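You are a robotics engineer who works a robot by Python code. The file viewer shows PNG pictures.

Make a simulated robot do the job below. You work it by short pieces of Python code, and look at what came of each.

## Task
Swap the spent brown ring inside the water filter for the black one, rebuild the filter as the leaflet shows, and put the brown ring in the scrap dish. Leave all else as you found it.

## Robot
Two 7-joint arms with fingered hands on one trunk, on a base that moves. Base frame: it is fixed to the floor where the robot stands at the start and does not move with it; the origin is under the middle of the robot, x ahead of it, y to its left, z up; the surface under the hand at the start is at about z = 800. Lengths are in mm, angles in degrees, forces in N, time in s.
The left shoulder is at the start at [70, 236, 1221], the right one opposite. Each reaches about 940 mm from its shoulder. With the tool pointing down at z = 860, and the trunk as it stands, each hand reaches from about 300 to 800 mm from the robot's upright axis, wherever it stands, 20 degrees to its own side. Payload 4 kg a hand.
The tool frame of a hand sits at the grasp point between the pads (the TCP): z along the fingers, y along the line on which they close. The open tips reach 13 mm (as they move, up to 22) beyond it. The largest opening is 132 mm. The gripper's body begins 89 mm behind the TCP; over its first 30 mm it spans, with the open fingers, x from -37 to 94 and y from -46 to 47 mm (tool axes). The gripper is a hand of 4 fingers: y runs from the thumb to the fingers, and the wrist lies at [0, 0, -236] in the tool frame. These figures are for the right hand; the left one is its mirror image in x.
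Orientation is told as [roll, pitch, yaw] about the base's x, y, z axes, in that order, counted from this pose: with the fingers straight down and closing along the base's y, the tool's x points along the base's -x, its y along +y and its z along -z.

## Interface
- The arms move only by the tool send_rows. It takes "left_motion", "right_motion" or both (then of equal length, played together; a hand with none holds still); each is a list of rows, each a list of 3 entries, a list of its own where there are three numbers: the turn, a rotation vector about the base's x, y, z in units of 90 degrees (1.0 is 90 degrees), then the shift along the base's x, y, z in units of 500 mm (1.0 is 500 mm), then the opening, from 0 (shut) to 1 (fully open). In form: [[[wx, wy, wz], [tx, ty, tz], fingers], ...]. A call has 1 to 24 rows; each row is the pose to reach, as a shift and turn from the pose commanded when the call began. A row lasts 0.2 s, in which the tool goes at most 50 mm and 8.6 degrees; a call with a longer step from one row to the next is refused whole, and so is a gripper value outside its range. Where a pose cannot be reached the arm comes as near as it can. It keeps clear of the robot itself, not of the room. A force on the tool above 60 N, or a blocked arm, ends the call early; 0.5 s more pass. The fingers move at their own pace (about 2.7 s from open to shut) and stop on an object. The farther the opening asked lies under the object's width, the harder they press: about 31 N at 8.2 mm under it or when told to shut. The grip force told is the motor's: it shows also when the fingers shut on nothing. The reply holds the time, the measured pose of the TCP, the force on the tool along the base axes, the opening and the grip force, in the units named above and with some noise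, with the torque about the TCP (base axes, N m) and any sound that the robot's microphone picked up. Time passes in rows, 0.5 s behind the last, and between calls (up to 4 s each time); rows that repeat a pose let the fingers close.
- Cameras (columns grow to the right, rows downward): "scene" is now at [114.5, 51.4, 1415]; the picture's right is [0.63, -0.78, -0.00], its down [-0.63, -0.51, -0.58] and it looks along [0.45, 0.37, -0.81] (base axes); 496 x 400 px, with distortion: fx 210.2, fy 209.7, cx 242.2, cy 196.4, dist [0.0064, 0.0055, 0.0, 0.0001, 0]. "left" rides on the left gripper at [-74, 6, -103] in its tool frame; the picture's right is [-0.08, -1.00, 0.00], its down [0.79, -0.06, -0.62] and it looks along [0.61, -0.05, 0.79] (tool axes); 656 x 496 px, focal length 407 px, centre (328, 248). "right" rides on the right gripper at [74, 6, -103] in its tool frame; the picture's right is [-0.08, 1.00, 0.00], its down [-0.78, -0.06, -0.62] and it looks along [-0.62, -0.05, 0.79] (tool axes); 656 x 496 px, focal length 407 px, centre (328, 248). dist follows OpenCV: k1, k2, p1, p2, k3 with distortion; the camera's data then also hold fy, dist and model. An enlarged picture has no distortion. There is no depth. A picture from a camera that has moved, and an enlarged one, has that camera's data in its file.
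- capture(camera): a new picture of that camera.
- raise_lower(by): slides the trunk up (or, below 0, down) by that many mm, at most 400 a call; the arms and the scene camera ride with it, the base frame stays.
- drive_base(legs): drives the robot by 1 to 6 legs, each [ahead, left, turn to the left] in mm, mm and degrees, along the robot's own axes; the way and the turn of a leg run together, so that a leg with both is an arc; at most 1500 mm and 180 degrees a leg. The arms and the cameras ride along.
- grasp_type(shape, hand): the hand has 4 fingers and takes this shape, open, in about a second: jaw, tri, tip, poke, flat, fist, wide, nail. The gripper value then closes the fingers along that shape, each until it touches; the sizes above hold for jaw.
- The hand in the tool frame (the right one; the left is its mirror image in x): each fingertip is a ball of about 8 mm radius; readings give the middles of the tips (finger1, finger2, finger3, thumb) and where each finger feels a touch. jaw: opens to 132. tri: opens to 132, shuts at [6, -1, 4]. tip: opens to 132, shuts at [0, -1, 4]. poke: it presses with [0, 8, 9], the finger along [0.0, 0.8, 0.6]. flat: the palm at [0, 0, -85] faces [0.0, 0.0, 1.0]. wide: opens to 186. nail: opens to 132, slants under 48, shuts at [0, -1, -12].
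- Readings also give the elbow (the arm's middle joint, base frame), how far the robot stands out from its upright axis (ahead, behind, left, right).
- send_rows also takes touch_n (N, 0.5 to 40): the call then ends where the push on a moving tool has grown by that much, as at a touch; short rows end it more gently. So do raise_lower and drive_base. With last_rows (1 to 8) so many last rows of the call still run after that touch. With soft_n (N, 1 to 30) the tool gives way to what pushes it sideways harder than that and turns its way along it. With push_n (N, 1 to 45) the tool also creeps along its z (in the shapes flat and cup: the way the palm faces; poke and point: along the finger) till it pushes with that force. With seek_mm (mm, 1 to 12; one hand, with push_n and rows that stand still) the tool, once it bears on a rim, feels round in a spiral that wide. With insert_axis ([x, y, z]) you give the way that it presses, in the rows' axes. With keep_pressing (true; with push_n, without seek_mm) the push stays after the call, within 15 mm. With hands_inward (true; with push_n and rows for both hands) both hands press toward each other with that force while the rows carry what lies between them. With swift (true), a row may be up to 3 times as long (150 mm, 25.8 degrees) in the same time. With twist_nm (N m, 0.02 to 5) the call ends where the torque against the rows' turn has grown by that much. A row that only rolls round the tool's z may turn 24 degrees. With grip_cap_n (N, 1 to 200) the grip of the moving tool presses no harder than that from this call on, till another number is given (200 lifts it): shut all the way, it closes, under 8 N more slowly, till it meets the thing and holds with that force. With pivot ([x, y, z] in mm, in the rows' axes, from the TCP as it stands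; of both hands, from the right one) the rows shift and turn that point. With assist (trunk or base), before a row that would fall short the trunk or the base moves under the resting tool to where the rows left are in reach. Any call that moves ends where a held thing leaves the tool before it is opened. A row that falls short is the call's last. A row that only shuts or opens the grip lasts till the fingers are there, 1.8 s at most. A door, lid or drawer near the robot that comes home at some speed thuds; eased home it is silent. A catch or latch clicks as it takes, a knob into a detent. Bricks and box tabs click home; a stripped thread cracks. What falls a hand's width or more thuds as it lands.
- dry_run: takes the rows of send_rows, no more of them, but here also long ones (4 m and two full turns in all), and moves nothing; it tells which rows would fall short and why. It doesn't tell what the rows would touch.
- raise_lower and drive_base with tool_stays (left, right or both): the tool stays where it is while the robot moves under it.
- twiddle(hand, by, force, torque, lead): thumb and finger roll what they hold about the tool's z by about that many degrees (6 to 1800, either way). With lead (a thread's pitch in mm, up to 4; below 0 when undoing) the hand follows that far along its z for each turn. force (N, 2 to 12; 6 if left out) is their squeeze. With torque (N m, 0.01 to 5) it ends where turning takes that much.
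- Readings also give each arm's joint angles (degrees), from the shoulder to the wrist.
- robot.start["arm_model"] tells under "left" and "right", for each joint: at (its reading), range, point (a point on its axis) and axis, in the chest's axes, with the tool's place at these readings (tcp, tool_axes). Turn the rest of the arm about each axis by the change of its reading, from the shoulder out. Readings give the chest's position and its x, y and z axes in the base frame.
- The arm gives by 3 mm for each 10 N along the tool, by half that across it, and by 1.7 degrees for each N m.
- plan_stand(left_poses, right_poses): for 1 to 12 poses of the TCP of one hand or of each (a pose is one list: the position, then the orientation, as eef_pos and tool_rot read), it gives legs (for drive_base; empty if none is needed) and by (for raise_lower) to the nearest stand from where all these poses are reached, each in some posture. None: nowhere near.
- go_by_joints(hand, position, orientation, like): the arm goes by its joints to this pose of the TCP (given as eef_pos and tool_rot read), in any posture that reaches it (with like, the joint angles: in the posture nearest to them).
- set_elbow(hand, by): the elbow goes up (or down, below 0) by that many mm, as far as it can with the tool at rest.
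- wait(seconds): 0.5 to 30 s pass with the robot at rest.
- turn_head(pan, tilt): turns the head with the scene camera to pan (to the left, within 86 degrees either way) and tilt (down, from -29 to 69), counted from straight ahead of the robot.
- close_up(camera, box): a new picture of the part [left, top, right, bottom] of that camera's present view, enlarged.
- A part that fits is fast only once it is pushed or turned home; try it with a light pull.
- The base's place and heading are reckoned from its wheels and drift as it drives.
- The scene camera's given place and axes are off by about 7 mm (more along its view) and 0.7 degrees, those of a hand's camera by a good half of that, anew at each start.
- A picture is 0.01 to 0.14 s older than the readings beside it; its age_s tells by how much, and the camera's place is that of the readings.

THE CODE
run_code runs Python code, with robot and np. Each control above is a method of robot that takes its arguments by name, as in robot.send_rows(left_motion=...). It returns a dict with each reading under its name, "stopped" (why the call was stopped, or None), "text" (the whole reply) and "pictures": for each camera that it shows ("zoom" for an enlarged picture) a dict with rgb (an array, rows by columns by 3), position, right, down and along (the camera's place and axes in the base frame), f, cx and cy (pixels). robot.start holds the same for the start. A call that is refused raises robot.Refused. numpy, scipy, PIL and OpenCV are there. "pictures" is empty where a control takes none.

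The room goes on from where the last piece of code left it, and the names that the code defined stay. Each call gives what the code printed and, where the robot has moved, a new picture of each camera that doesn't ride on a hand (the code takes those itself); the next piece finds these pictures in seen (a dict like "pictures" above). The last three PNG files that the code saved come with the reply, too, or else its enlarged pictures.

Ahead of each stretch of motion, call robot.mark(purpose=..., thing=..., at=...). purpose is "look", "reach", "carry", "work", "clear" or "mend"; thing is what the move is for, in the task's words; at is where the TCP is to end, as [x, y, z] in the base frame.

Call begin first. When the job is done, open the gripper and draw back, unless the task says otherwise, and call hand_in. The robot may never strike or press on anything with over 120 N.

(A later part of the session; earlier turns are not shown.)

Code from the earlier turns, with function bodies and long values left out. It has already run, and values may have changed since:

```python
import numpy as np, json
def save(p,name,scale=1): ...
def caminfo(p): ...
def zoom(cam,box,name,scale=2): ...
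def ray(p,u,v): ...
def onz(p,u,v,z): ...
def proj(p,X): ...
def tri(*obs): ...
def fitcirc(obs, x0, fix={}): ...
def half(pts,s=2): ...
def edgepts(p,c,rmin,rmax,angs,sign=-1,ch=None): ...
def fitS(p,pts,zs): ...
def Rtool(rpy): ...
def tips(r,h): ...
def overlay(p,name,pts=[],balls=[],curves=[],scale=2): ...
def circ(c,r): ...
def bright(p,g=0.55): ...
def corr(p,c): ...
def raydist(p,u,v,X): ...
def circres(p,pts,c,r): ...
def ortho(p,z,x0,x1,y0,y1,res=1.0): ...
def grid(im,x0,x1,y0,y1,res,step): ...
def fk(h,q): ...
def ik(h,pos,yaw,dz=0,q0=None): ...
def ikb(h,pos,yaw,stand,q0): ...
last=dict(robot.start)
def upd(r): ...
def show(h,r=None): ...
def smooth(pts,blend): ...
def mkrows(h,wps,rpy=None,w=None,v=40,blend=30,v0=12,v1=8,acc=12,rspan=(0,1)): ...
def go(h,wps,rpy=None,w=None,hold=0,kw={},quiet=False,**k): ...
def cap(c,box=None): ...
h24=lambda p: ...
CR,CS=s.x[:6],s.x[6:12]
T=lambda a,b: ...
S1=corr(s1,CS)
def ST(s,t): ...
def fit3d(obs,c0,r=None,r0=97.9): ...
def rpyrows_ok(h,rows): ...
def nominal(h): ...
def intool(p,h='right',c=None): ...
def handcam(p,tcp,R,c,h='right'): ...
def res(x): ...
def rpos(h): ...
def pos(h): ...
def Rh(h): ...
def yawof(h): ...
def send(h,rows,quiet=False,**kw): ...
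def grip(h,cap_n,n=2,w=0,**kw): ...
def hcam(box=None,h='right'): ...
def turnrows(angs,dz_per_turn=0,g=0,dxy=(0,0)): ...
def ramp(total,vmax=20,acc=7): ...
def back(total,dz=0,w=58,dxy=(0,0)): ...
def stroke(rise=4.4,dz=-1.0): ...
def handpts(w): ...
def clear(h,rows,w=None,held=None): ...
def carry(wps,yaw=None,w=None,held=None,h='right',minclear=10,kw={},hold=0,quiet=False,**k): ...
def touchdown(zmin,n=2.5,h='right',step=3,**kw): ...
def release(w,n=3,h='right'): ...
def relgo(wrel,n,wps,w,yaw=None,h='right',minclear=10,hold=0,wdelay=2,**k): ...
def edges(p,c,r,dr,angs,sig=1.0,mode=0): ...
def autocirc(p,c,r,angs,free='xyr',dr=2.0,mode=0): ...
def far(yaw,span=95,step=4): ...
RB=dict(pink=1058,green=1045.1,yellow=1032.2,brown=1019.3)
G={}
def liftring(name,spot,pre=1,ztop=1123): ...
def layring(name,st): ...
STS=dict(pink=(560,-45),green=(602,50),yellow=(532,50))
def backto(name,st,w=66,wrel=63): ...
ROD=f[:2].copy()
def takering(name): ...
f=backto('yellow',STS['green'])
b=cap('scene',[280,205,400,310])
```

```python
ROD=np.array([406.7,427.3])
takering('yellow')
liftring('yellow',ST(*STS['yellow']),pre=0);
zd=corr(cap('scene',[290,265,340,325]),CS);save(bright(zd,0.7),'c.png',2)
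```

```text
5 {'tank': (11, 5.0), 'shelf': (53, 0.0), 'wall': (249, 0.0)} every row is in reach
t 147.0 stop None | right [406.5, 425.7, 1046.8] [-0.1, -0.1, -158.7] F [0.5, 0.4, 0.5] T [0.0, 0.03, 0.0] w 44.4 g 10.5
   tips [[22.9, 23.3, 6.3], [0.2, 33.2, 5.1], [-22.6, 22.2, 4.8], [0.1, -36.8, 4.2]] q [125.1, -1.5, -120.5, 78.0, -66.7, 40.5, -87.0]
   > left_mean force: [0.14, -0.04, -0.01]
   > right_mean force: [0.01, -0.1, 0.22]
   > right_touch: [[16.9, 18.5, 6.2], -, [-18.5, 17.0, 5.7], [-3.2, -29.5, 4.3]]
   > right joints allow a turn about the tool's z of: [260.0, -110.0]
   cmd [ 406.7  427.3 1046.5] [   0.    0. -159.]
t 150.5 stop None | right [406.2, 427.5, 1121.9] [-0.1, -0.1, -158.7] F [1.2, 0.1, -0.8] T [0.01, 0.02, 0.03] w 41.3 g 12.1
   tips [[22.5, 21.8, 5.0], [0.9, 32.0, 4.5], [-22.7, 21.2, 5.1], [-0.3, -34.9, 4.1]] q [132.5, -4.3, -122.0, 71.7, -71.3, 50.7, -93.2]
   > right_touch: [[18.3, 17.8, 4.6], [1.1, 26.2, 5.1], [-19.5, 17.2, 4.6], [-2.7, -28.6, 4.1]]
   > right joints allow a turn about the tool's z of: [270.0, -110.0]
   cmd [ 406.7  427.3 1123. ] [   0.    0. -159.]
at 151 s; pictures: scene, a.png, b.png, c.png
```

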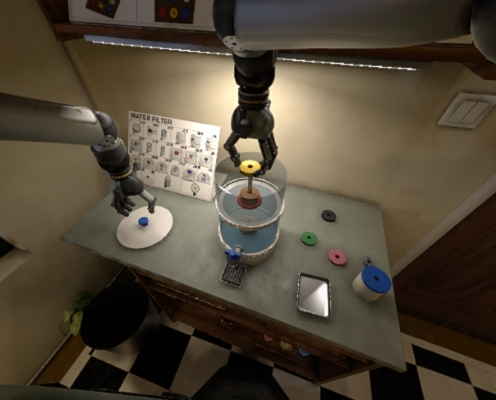

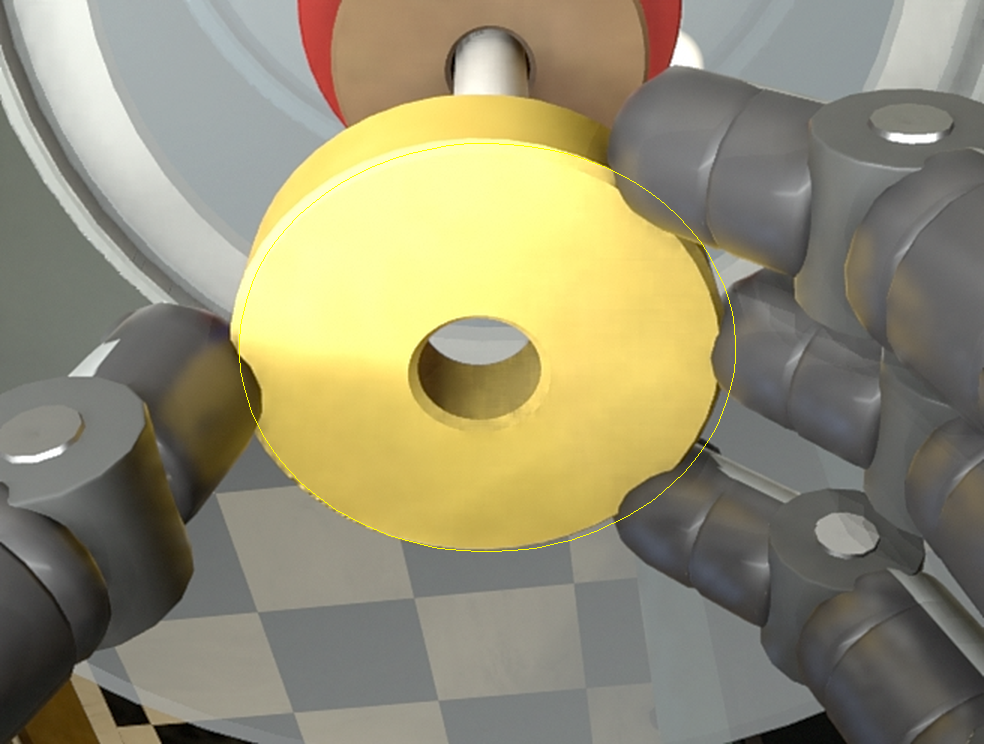

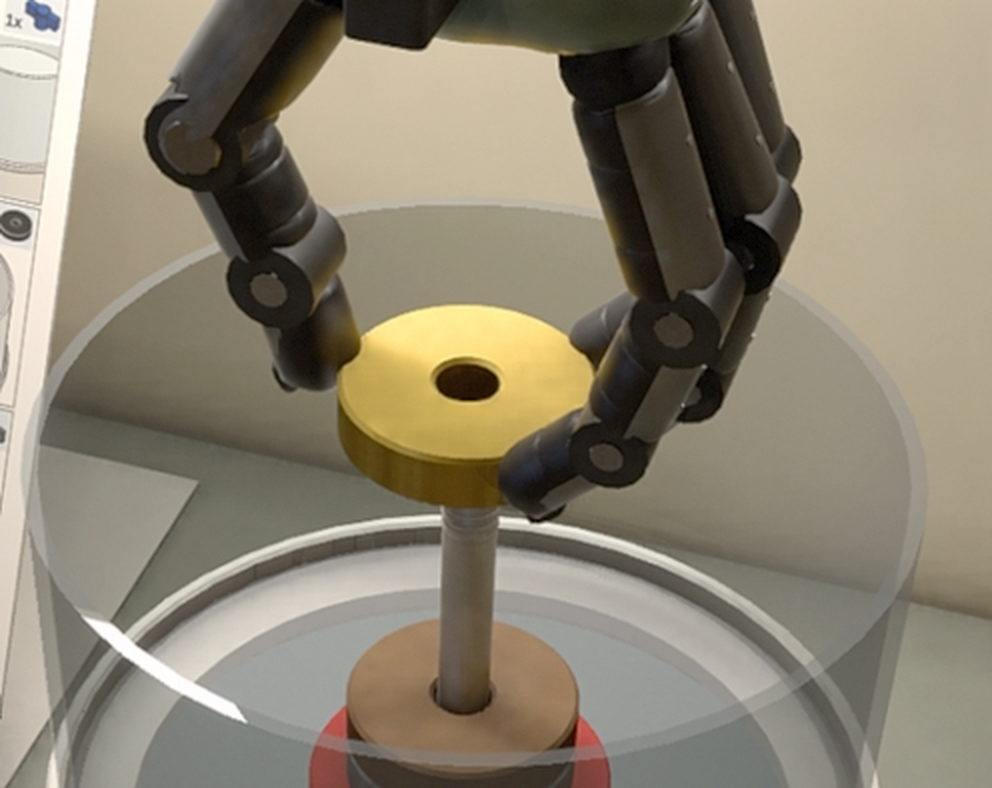

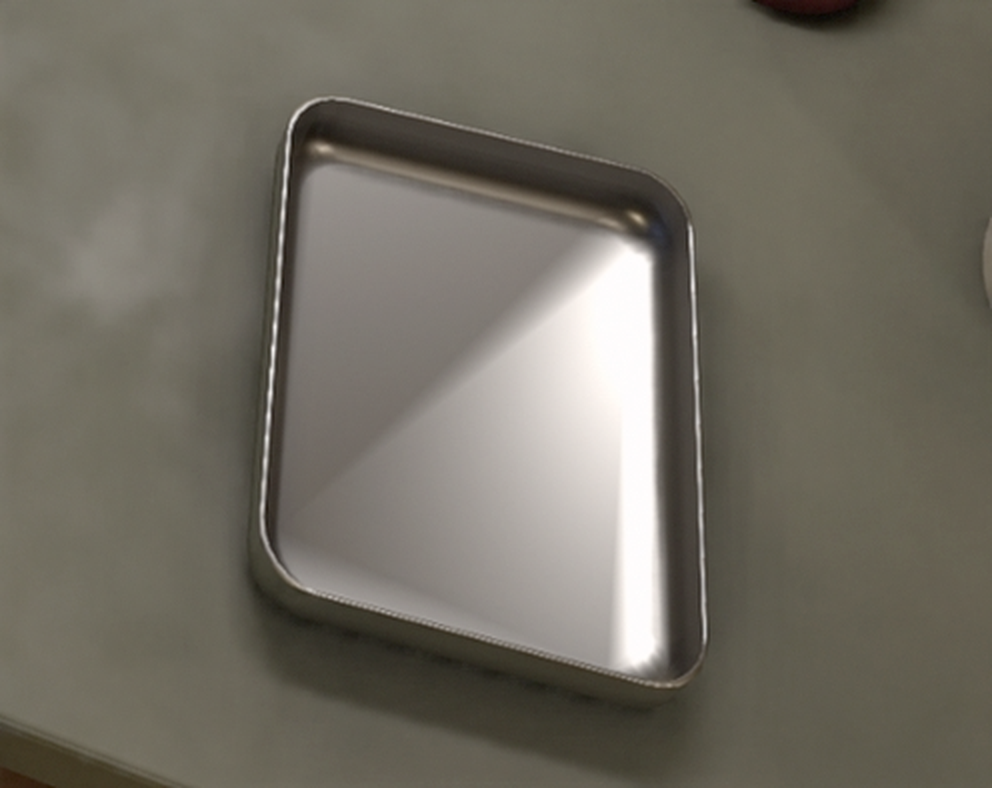

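```python
toST=lambda X:np.array(X)[...,:2]@np.array([[.934,-.358],[.358,.934]])
for zz in(801,815,820): print(zz,[toST(onz(zd,*half([q])[0],zz)).round(0).tolist() for q in[(480,130),(275,330),(470,635),(698,400)]])
print('bottom front',toST(onz(zd,*half([(465,660)])[0],801.5)))
layring('yellow',STS['yellow'])
assert last['stopped'] and 813<pos('right')[2]<820
f=backto('brown',STS['yellow'])
b=cap('scene',[280,205,400,310]);save(bright(b,0.7),'b.png',1.5)
```

```text
801 [[478.0, 19.0], [414.0, 56.0], [366.0, 8.0], [432.0, -34.0]]
815 [[470.0, 21.0], [408.0, 58.0], [361.0, 10.0], [425.0, -30.0]]
820 [[467.0, 22.0], [406.0, 59.0], [359.0, 11.0], [423.0, -29.0]]
bottom front [360.54914534   8.05849518]
14 {'tank': (18, 3.0), 'shelf': (39, 5.0), 'wall': (247, 4.8)} every row is in reach
t 155.8 stop stopped in row 4 (right hand): the force on the tool changed by as much as was asked; the commanded pose now lies on the row's line, as far along as the tool got | right [478.1, 237.9, 816.0] [-0.1, 0.0, -158.7] F [0.7, 1.1, 0.0] T [0.01, 0.01, 0.01] w 40.9 g 11.9
   tips [[22.8, 20.5, 6.0], [0.7, 31.9, 4.7], [-22.7, 21.2, 5.1], [-0.3, -34.9, 4.1]] q [103.5, 28.5, -127.3, 102.5, -57.6, 5.1, -93.8]
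   > right_touch: [[18.0, 17.8, 6.1], [0.6, 25.9, 5.4], [-19.0, 17.0, 4.9], [-1.8, -28.2, 4.2]]
   > right joints allow a turn about the tool's z of: [270.0, -80.0]
   > stopped in row 4 (right hand): the force on the tool changed by as much as was asked; the commanded pose now lies on the row's line, as far along as the tool got
   cmd [479.  237.2 816. ] [   0.    0. -159.]
17 {'tank': (26, 14.2), 'shelf': (36, 12.5), 'wall': (247, 9.8)} every row is in reach
t 161.4 stop None | right [406.3, 427.7, 1115.8] [-0.1, -0.1, -158.7] F [-0.2, 0.0, 0.2] T [0.03, 0.01, 0.0] w 65.1 g 0.1
   tips [[23.6, 39.5, 4.7], [0.3, 40.7, 5.0], [-22.3, 40.4, 4.7], [-0.7, -41.0, 4.1]] q [132.1, -3.8, -122.2, 73.2, -69.8, 49.9, -91.7]
   > right joints allow a turn about the tool's z of: [270.0, -110.0]
   cmd [ 406.7  427.3 1116. ] [   0.    0. -159.]
(array([ 406.62123702,  427.41898245, 1031.7       ,   26.84802943]), 0.028760815232912407)
at 161 s; pictures: scene, a.png, c.png, b.png
```

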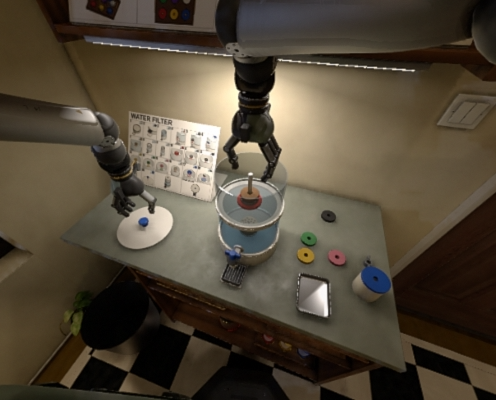

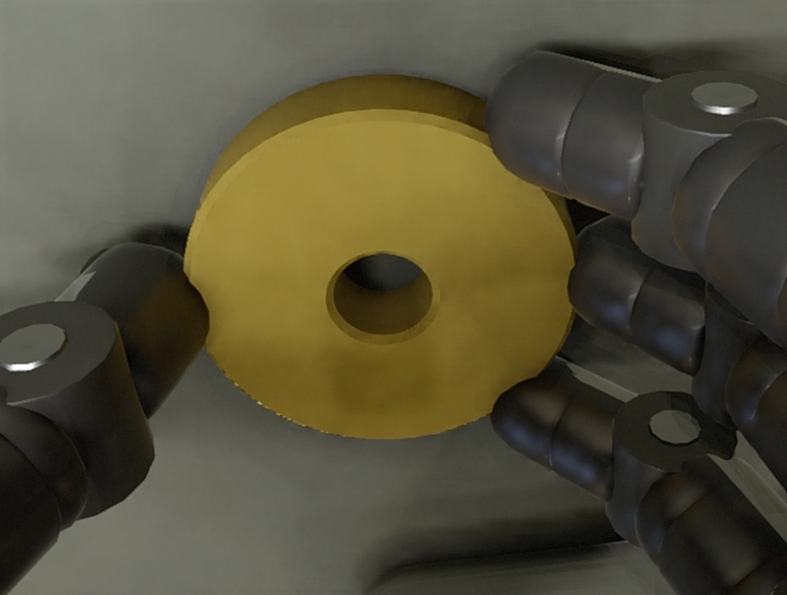

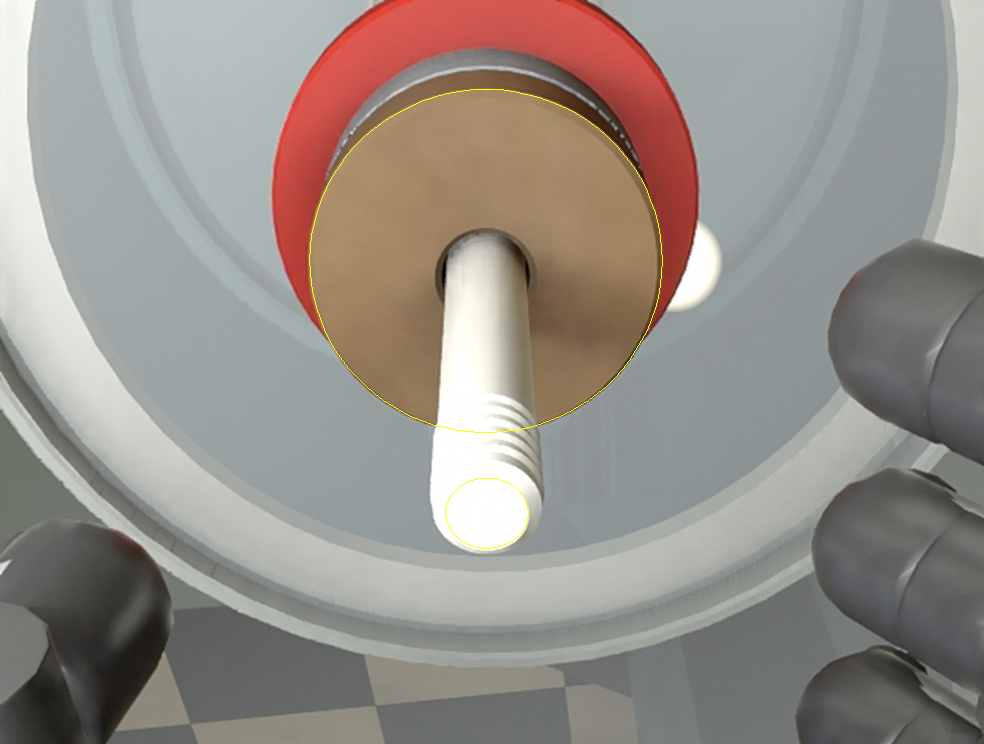

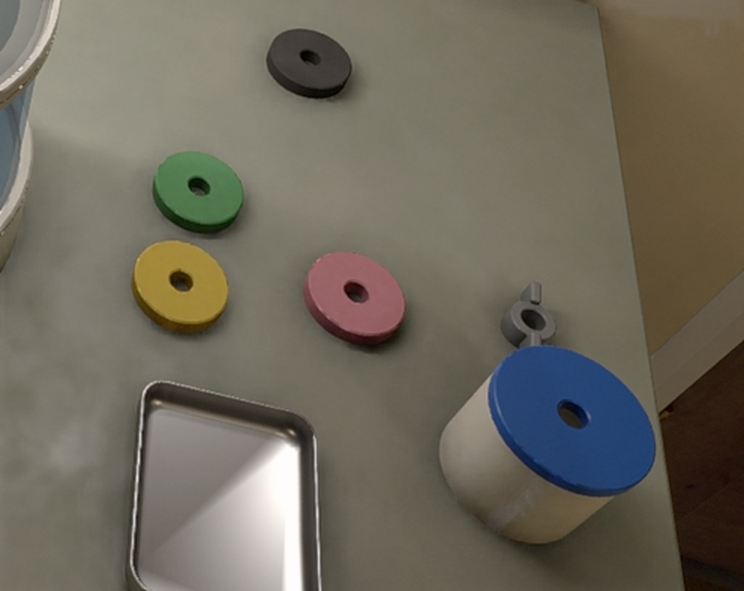

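```python
ROD=np.array([406.7,427.3])
takering('brown')
DISH=ST(415.5,14)
liftring('brown',DISH,pre=0);
```

```text
6 {'tank': (11, 6.0), 'shelf': (53, 0.0), 'wall': (249, 0.0)} every row is in reach
t 164.8 stop None | right [406.3, 426.7, 1032.6] [-0.1, -0.1, -158.7] F [0.9, -1.1, 0.5] T [0.0, 0.02, 0.01] w 43.4 g 12.0
   tips [[22.6, 24.0, 6.4], [0.4, 33.0, 5.5], [-22.9, 21.4, 6.3], [-0.1, -35.6, 4.1]] q [124.0, -1.5, -121.1, 78.8, -65.1, 39.2, -85.9]
   > left_mean force: [-0.05, 0.06, 0.13]
   > right_mean force: [-0.13, 0.12, 0.12]
   > right_touch: [[17.1, 19.8, 6.2], -, [-18.5, 17.8, 5.3], [-1.6, -28.5, 4.4]]
   > right joints allow a turn about the tool's z of: [260.0, -110.0]
   cmd [ 406.7  427.3 1033.6] [   0.    0. -159.]
t 169.0 stop None | right [407.1, 427.9, 1122.4] [-0.1, -0.1, -158.7] F [-0.8, 0.0, 0.0] T [0.01, -0.03, 0.01] w 41.4 g 13.0
   tips [[22.5, 22.6, 5.2], [-0.7, 32.6, 5.4], [-23.6, 21.8, 5.1], [-0.6, -33.5, 3.1]] q [132.6, -4.1, -122.3, 72.2, -70.6, 50.7, -92.6]
   > right_touch: [[18.0, 19.7, 4.3], [0.9, 25.8, 5.0], [-19.5, 18.6, 4.5], [-2.1, -27.0, 4.2]]
   > right joints allow a turn about the tool's z of: [270.0, -110.0]
   cmd [ 406.7  427.3 1123. ] [   0.    0. -159.]
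at 169 s; pictures: scene, c.png, a.png, b.png
```

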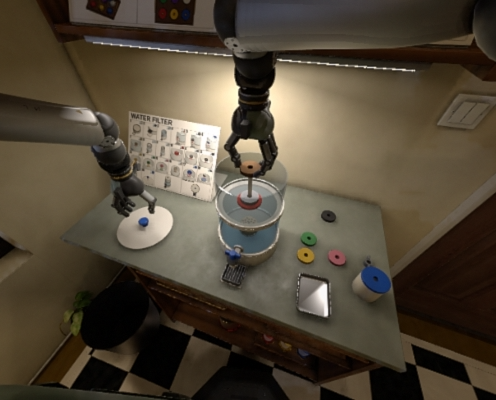

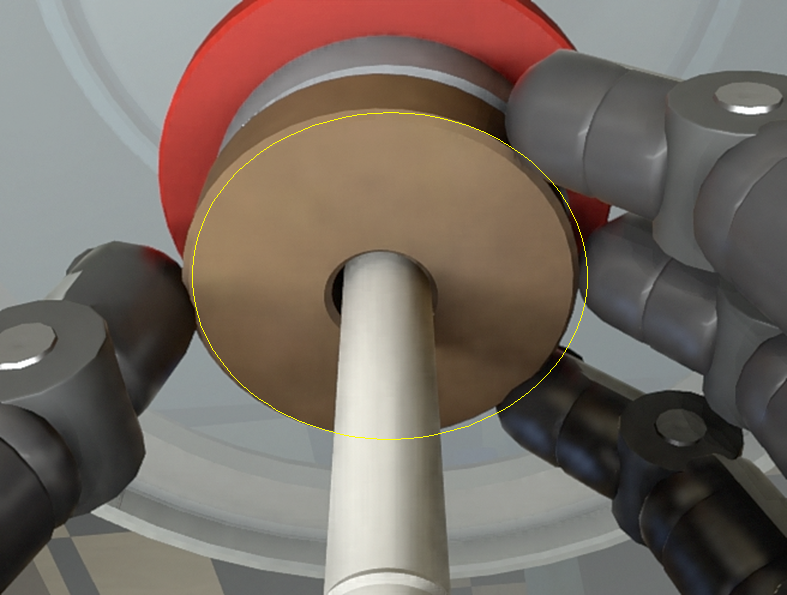

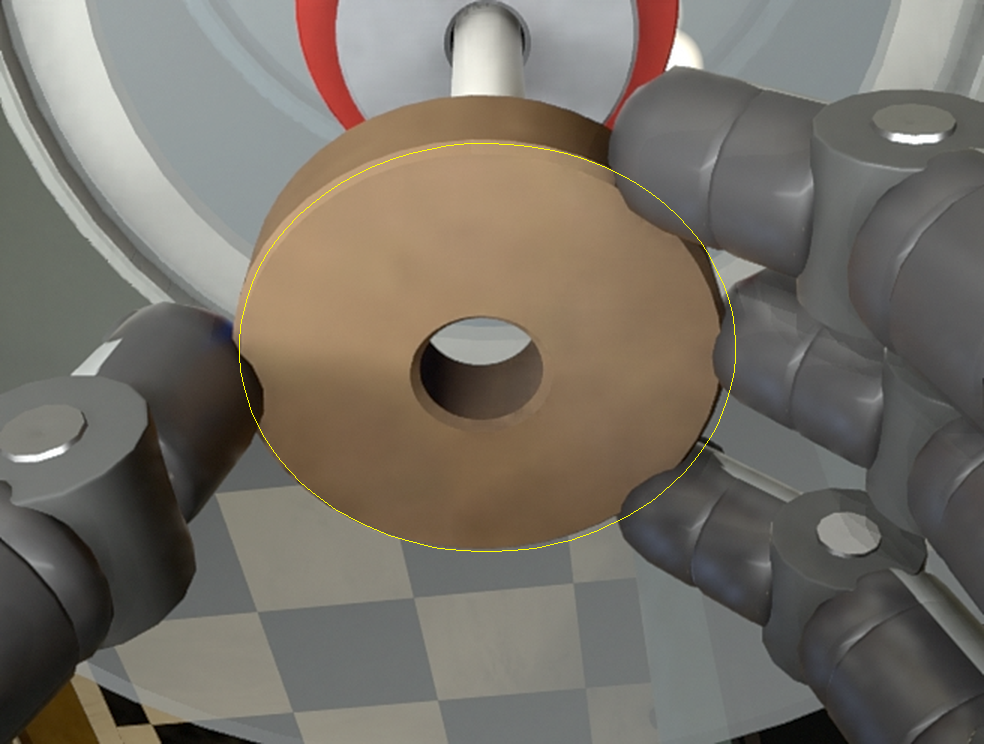

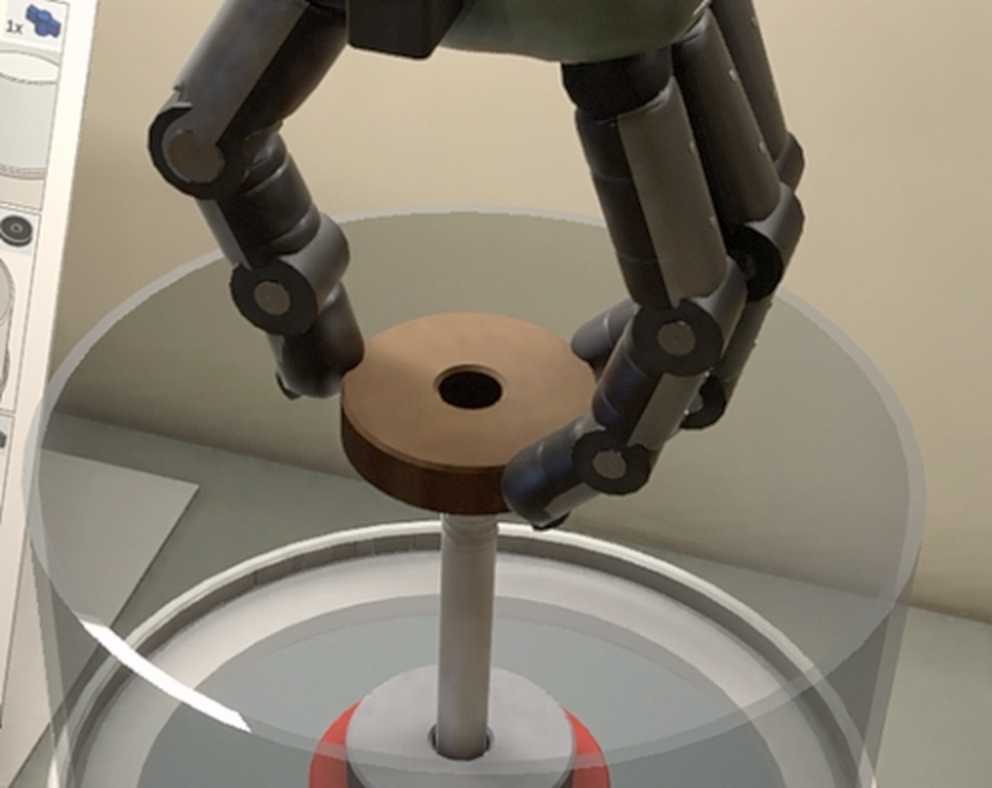

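```python
robot.mark(purpose='carry',thing='brown ring to scrap dish',at=[*DISH.round(0),818])
carry([(*pos('right')[:2],1136),(*ST(450,30),1138),(*DISH,990),(*DISH,850)],yaw=111,held=(27,14.5),blend=[12,55,80],minclear=8)
a=hcam();rect=lambda s0,s1,t0,t1,z:np.array([[*ST(s,t),z] for s,t in[(s0,t0),(s1,t0),(s1,t1),(s0,t1),(s0,t0)]])
overlay(bright(a,0.7),'a.png',curves=[rect(361,470,-30,58,816)]);pdish=a
b=cap('scene',[280,240,360,325]);save(bright(b,0.7),'b.png',2)
```

```text
16 {'tank': (17, 3.0), 'shelf': (43, 1.0), 'wall': (249, 0.0)} every row is in reach
t 173.3 stop None | right [383.2, 162.5, 848.5] [-0.1, 0.2, 111.0] F [0.3, -0.3, -0.4] T [-0.01, 0.0, 0.01] w 41.2 g 12.5
   tips [[22.8, 20.7, 5.0], [-0.7, 32.6, 5.4], [-22.4, 21.3, 5.1], [-0.6, -33.5, 3.1]] q [108.2, 36.7, -125.2, 129.5, -62.5, -3.6, 12.2]
   > right_touch: [[17.5, 18.4, 4.7], [1.0, 25.4, 5.2], [-18.8, 17.1, 5.2], [-1.0, -27.4, 3.9]]
   > right joints allow a turn about the tool's z of: [160.0, -180.0]
   cmd [383.1 161.8 850. ] [  0.   0. 111.]
at 173 s; pictures: scene, a.png, b.png
```

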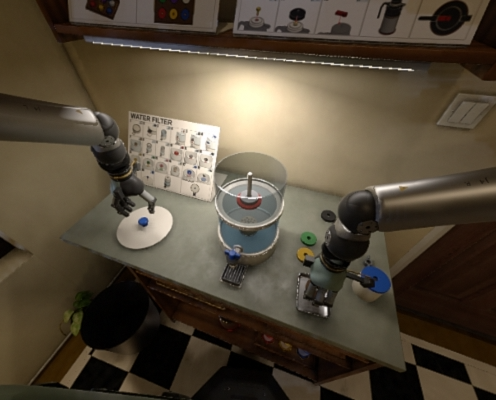

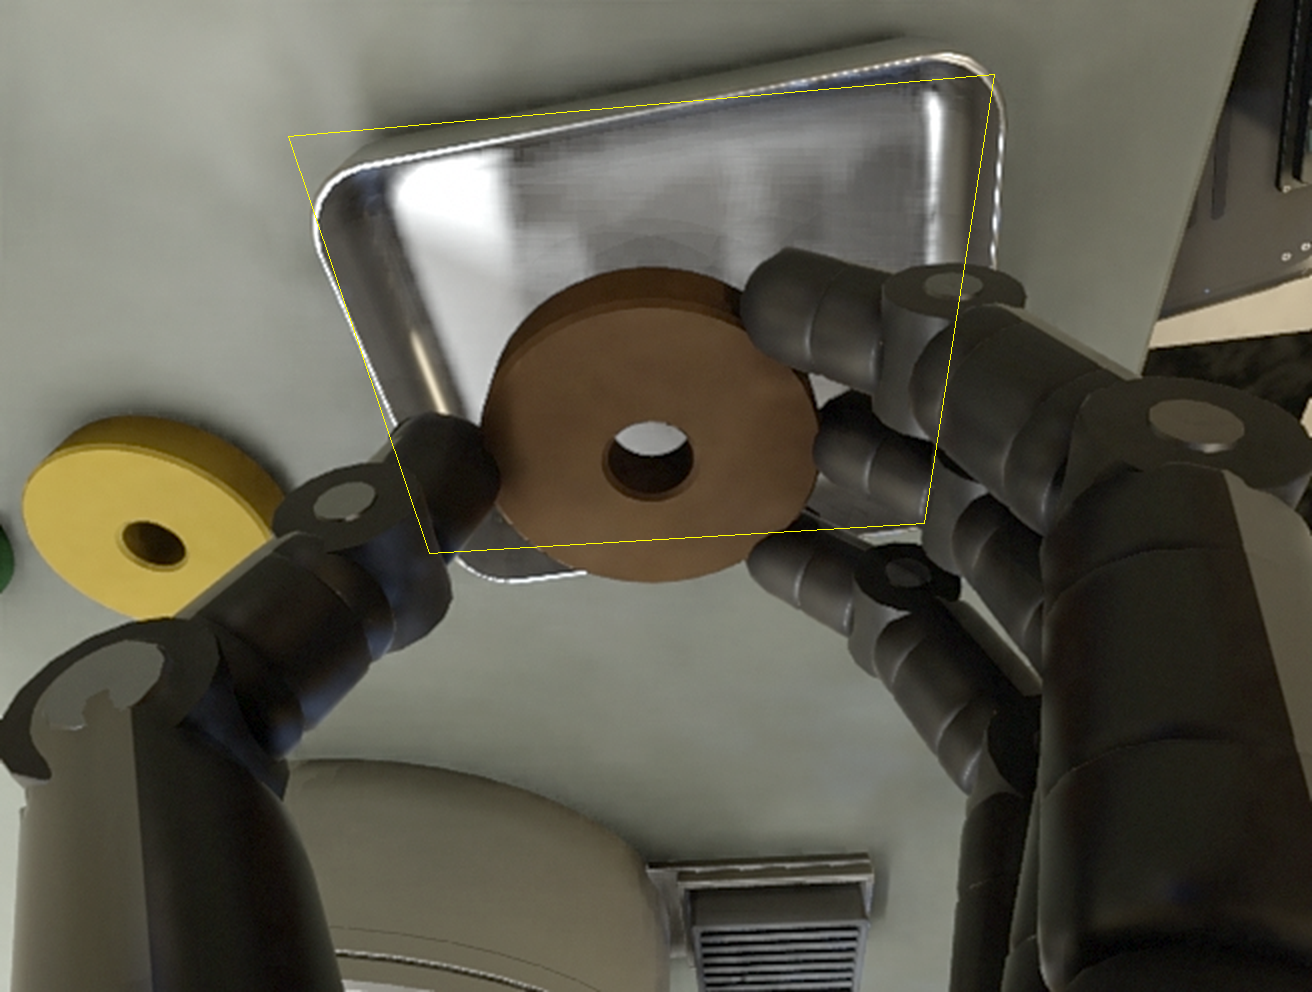

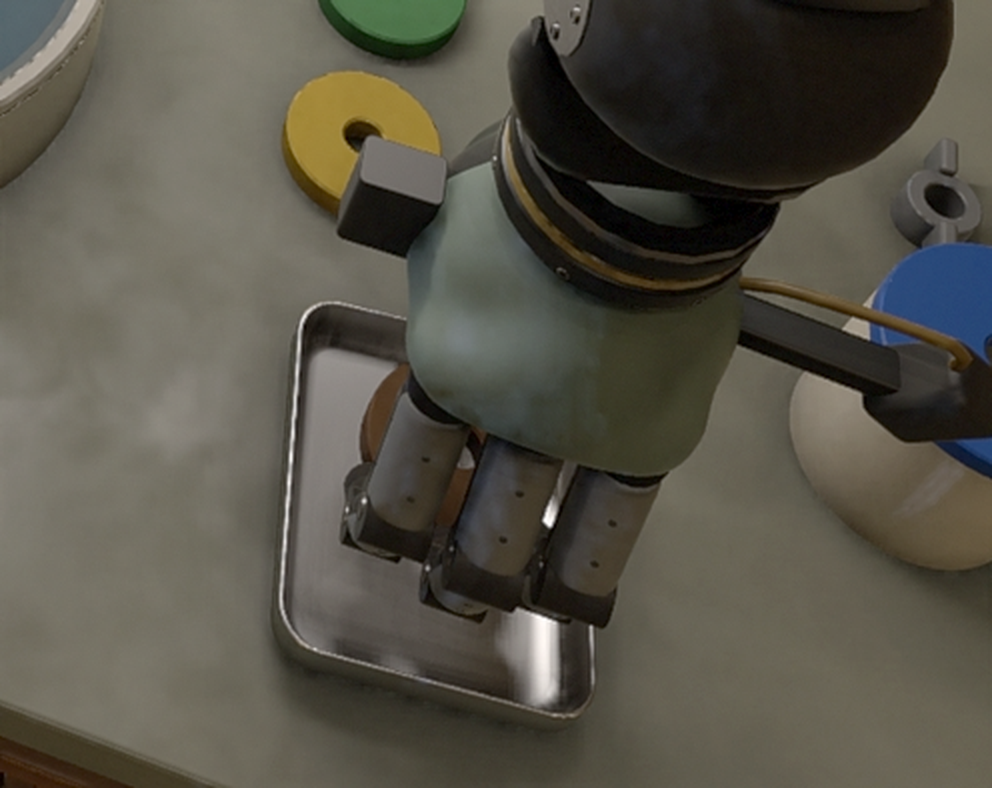

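```python
Q={k:[toST(onz(pdish,*half([q])[0],816)) for q in v] for k,v in dict(far=[(318,245),(390,420)],near=[(1003,130),(995,260)],r=[(370,165),(930,55)],l=[(510,580),(870,535)]).items()}
print({k:np.round(v,1).tolist() for k,v in Q.items()})
d=Q['r'][0]-Q['r'][1];ang=np.degrees(np.arctan2(d[1],d[0]));u=d/np.linalg.norm(d);v=np.array([-u[1],u[0]])
cu=(np.mean(Q['far'],0)@u+np.mean(Q['near'],0)@u)/2;cv=(np.mean(Q['l'],0)@v+np.mean(Q['r'],0)@v)/2
cen=cu*u+cv*v;print(ang,cen,np.mean(Q['far'],0)@u-np.mean(Q['near'],0)@u,np.mean(Q['l'],0)@v-np.mean(Q['r'],0)@v)
assert abs(ang)<10 and np.linalg.norm(cen-[415.5,14])<6
D=ST(*(cen+u*0.5))
carry([(*D,836),(*D,825)],yaw=111+ang,v=10,v0=7,v1=4,blend=5,quiet=True,rspan=(0,0.6))
touchdown(812,n=2.0)
a=hcam();save(bright(a,0.7),'a.png',1.5)
```

```text
{'far': [[471.4, -12.7], [469.1, 22.7]], 'near': [[358.4, -21.9], [356.0, -0.6]], 'r': [[458.7, -24.8], [371.1, -33.4]], 'l': [[453.8, 67.4], [372.6, 60.5]]}
5.623087296157323 [411.74838607  17.18333047] 114.0624823002002 92.81682165820649
4 {'tank': (68, 1.0), 'shelf': (268, 0.0), 'wall': (398, 0.0)} every row is in reach
t 175.5 stop stopped in row 4 (right hand): the force on the tool changed by as much as was asked; the commanded pose now lies on the row's line, as far along as the tool got | right [377.8, 165.2, 819.8] [0.2, -0.2, 116.3] F [-0.2, 0.5, 0.3] T [-0.02, 0.0, 0.0] w 42.0 g 12.2
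   tips [[23.5, 22.1, 4.5], [-0.7, 32.6, 5.4], [-22.4, 21.3, 5.1], [-0.6, -33.5, 3.1]] q [104.0, 35.4, -126.5, 127.1, -60.2, -7.1, 5.5]
   > right_touch: [[17.7, 17.5, 4.7], [1.9, 25.7, 5.2], [-19.3, 17.0, 5.7], [-1.7, -28.8, 4.0]]
   > right joints allow a turn about the tool's z of: [170.0, -180.0]
   > stopped in row 4 (right hand): the force on the tool changed by as much as was asked; the commanded pose now lies on the row's line, as far along as the tool got
   cmd [378.9 163.7 819.8] [  0.    0.  116.6]
at 176 s; pictures: scene, a.png
```

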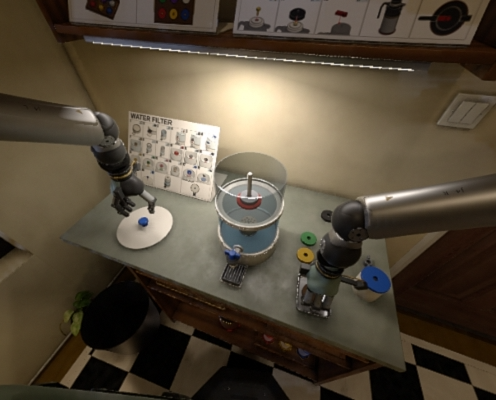

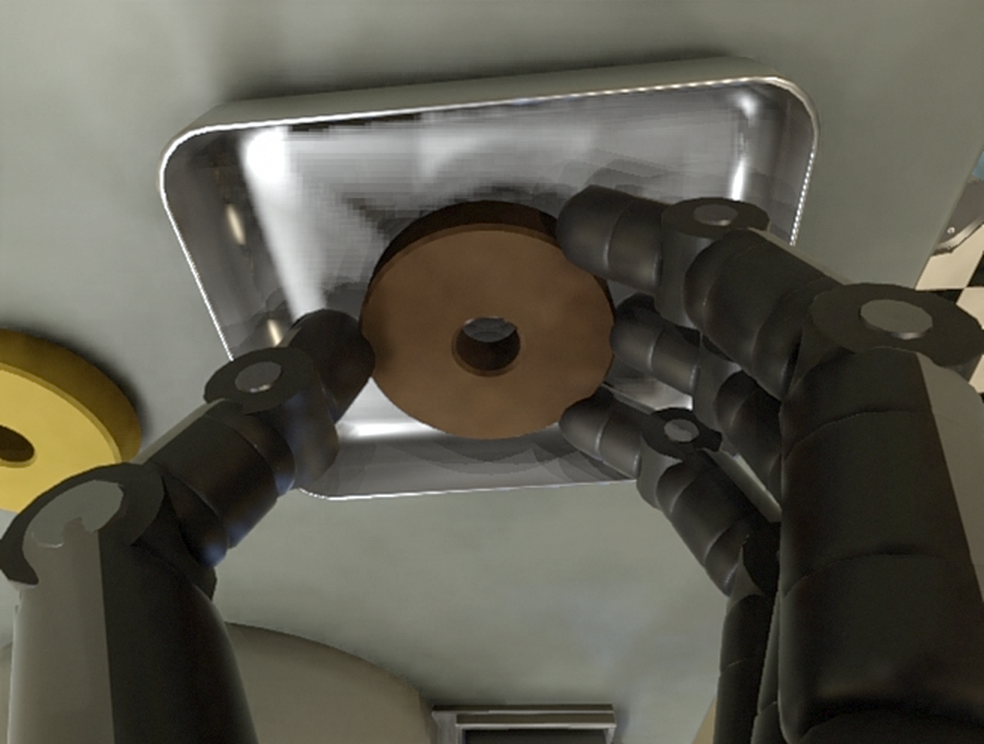

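```python
BK=onz(S1,*half([(657,430)])[0],814)[:2];print(BK,toST(BK))
robot.mark(purpose='reach',thing='black ring',at=[*BK.round(0),816])
relgo(58,2,[(*pos('right')[:2],905),(*BK,905),(*BK,858)],w=66,yaw=-159,blend=[45,40],wdelay=4,rspan=(0.1,0.95))
a=hcam([190,40,470,280]);overlay(bright(a,0.6),'a.png',curves=[circ([*BK,814],26.7)],scale=1.5);zk_=a
b=cap('scene',[280,240,360,325]);save(bright(b,0.7),'b.png',1.5)
print(autocirc(a,[*BK,813.8],26.7,far(-159,85),dr=4)[:2])
```

```text
[687.14310371 260.39232995] [735.01211299  -2.79079496]
19 {'tank': (66, 9.0), 'shelf': (130, 12.0), 'wall': (47, 19.0)} every row is in reach
t 181.6 stop None | right [686.9, 258.7, 858.4] [0.0, -0.1, -159.0] F [-0.1, -0.1, 0.3] T [0.0, 0.01, 0.0] w 64.9 g 0.0
   tips [[23.3, 40.8, 4.8], [-0.8, 41.2, 5.3], [-23.0, 39.9, 4.6], [0.1, -41.8, 3.9]] q [97.3, 17.7, -128.5, 47.5, -65.9, 29.0, -131.4]
   > right joints allow a turn about the tool's z of: [320.0, -50.0]
   cmd [687.1 260.4 858. ] [   0.    0. -159.]
(array([688.35688559, 256.40981926, 813.8       ,  26.82151841]), 0.005099167733515486)
at 182 s; pictures: scene, a.png, b.png
```

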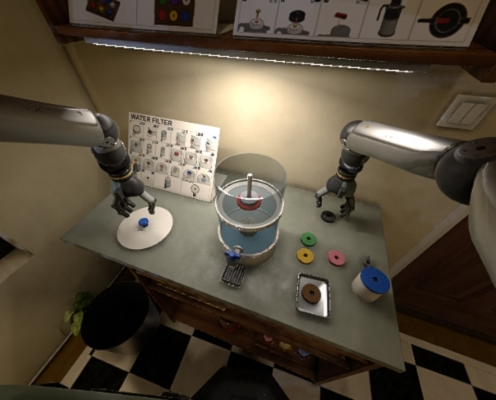

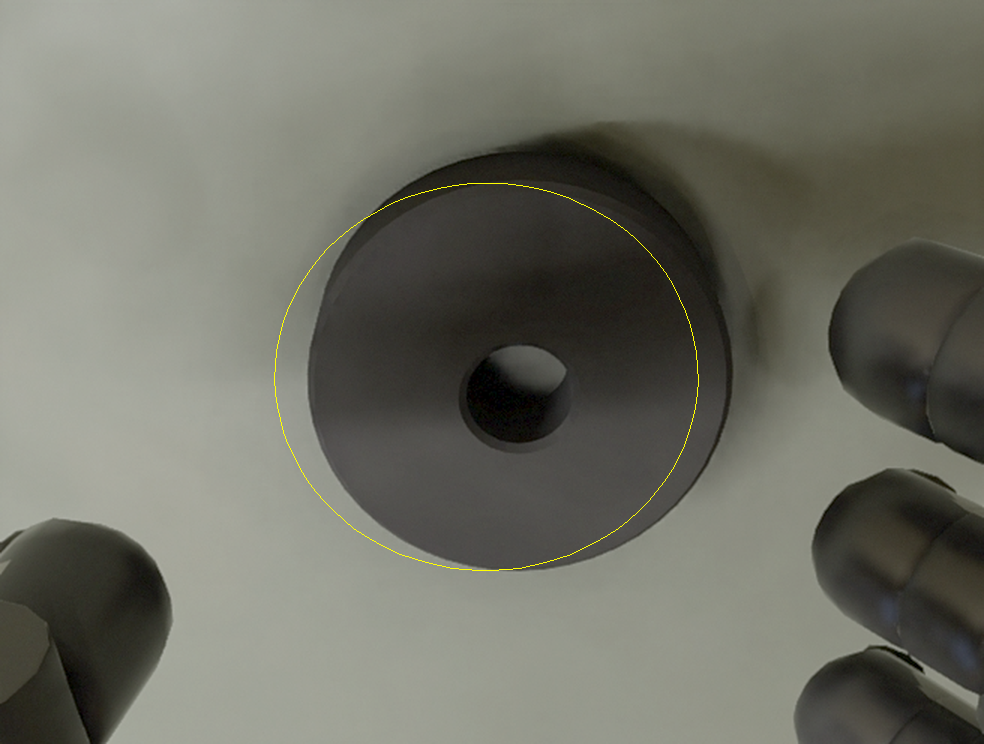

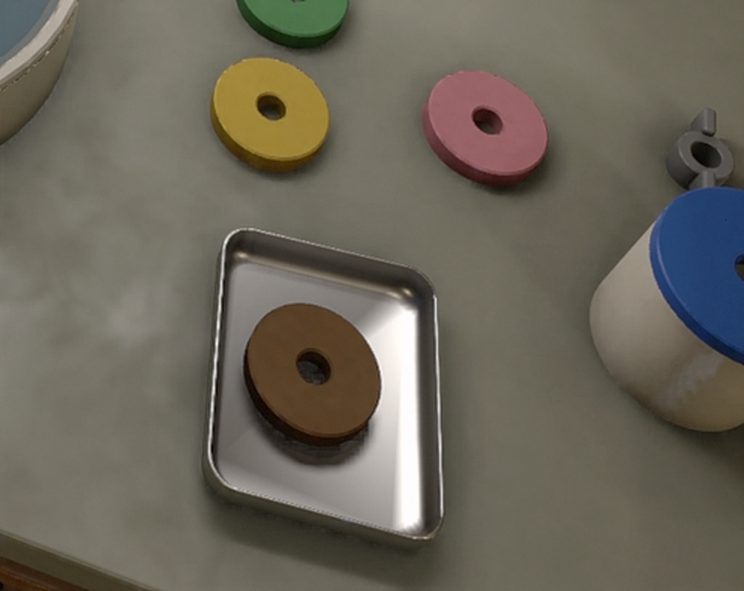

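```python
YH=np.array([0.358,-0.934])
def pickring(name,c,z=816.5):
    carry([(*(c+0.6*YH),z+14),(*(c+0.6*YH),z)],w=63,v=16,v0=8,v1=4,blend=10,quiet=True)
    print('down',last['right_eef_pos'],last['right_ft_force'])
    grip('right',12,3)
    a=hcam([170,100,490,360]);overlay(bright(a,0.6),'a.png',curves=[circ([*(pos('right')[:2]-0.6*YH),pos('right')[2]-2.0],26.7)],scale=1.5)
    assert last['right_grip_force']>2 and 38<last['right_gripper_width']<48
    return a
a=pickring('black',np.array([688.36,256.41]))
```

```text
4 {'tank': (156, 0.0), 'shelf': (177, 0.0), 'wall': (47, 0.5)} every row is in reach
down [688.0, 255.0, 815.9] [-0.1, 0.1, 0.6]
t 184.4 stop None | right [688.3, 254.8, 816.3] [0.0, -0.1, -159.0] F [-0.1, -0.1, 0.1] T [-0.02, 0.0, 0.02] w 42.7 g 11.3
   tips [[23.5, 22.8, 5.9], [0.5, 33.2, 5.2], [-23.3, 23.3, 6.1], [-0.4, -35.6, 3.6]] q [91.4, 16.9, -125.9, 42.2, -65.1, 26.4, -134.3]
   > left_mean force: [-0.08, 0.03, -0.01]
   > right_mean force: [-0.11, 0.11, 0.09]
   > right_touch: [[18.7, 17.0, 5.5], -, [-19.6, 16.4, 4.8], [1.1, -26.8, 4.4]]
   > right joints allow a turn about the tool's z of: [350.0, -50.0]
   cmd [688.6 255.8 816.5] [   0.    0. -159.]
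at 184 s; pictures: scene, a.png
```

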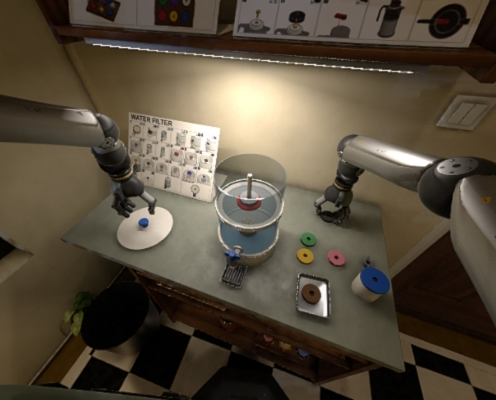

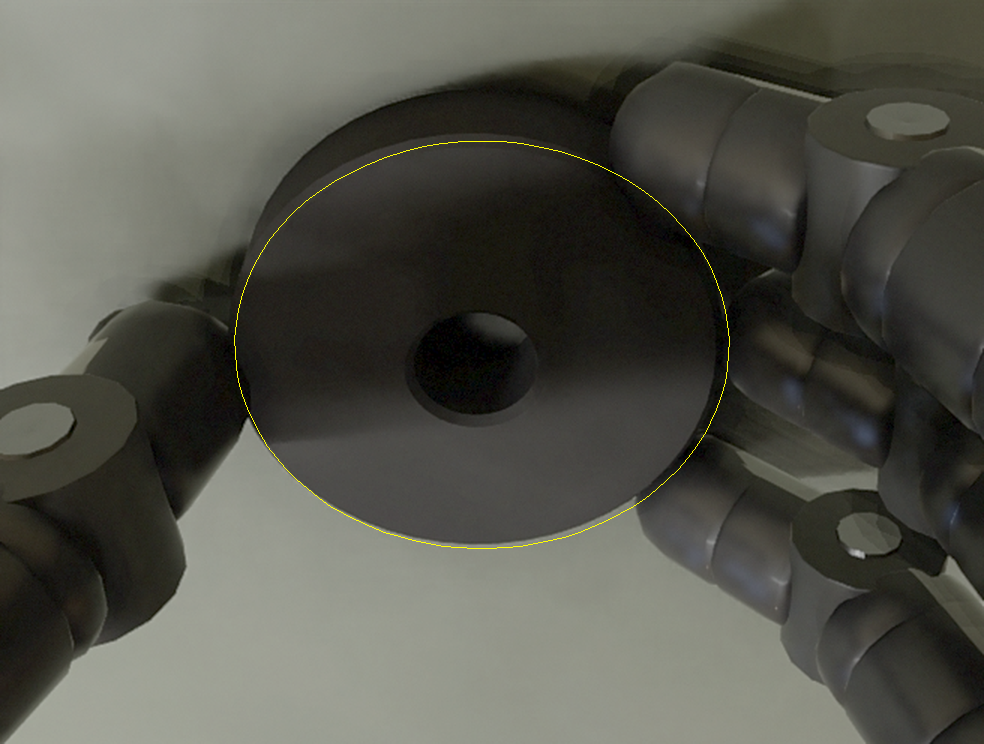

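```python
robot.mark(purpose='carry',thing='black ring onto the rod',at=[407,427,1034])
TROD=ROD+0.7*YH
carry([(*pos('right')[:2],880),(*ST(545,35),1020),(*ST(535,40),1140),(*TROD,1140),(*TROD,1121)],held=(27,14.5),blend=[30,70,55,18],minclear=8,hold=1)
def hoverlook(under_z,under_r=26.7):
    p=pos('right');a=hcam([190,0,470,330])
    fr=autocirc(a,[*(p[:2]-0.8*YH),p[2]-2.2],26.7,far(-159,60,3),free='xy',dr=2.5)
    fs=autocirc(a,[*(p[:2]-0.8*YH),p[2]-2.2],26.7,np.r_[far(-159,60,3),far(21,40,3),far(21-62,15,3)],free='xyz',dr=1.5)
    fu=autocirc(a,[*ROD,under_z],under_r,np.r_[far(-159+90,50,3),far(-159-90,50,3),far(21,50,3)],free='xy',dr=2)
    fd=autocirc(a,[*ROD,1004.3],36.3,np.r_[far(-159+90,40,3),far(-159-90,40,3),far(21,50,3)],free='xyr',dr=2)
    print('held',fr[0].round(2),fs[0].round(2),round(fs[1],2),'\nunder',fu[0].round(2),round(fu[1],2),len(fu[2]),'red',fd[0].round(2),round(fd[1],2),len(fd[2]))
    overlay(bright(a,0.65),'a.png',curves=[circ(fs[0][:3],26.7),circ(fu[0][:3],under_r),circ(fd[0][:3],fd[0][3])],scale=2)
    b=cap('scene',[230,152,272,190]);save(bright(b,0.7),'b.png',2)
    return fs[0],fu[0],fd[0]
H=hoverlook(1018.8)
```

```text
18 {'tank': (21, 12.5), 'shelf': (38, 12.8), 'wall': (47, 0.0)} every row is in reach
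t 188.2 stop None | right [405.0, 426.3, 1122.0] [0.0, -0.2, -159.0] F [-0.5, 0.1, -0.5] T [0.0, 0.01, 0.01] w 40.8 g 11.8
   tips [[23.0, 21.2, 5.1], [-0.9, 31.4, 5.4], [-22.7, 22.0, 4.8], [-0.2, -32.7, 3.3]] q [132.9, -4.0, -122.8, 73.4, -68.9, 50.7, -90.9]
   > right_touch: [[18.5, 16.7, 5.3], [-1.5, 24.5, 4.9], [-19.9, 17.4, 4.9], [0.9, -26.6, 4.3]]
   > right joints allow a turn about the tool's z of: [270.0, -110.0]
   cmd [ 407.   426.6 1121. ] [   0.    0. -159.]
held [ 407.23  427.74 1118.8    26.7 ] [ 407.69  427.77 1119.26   26.7 ] 0.05 
under [ 407.87  427.66 1018.8    26.7 ] 0.1 100 red [ 408.    427.71 1004.3    35.8 ] 0.15 84
at 188 s; pictures: scene, a.png, b.png
```

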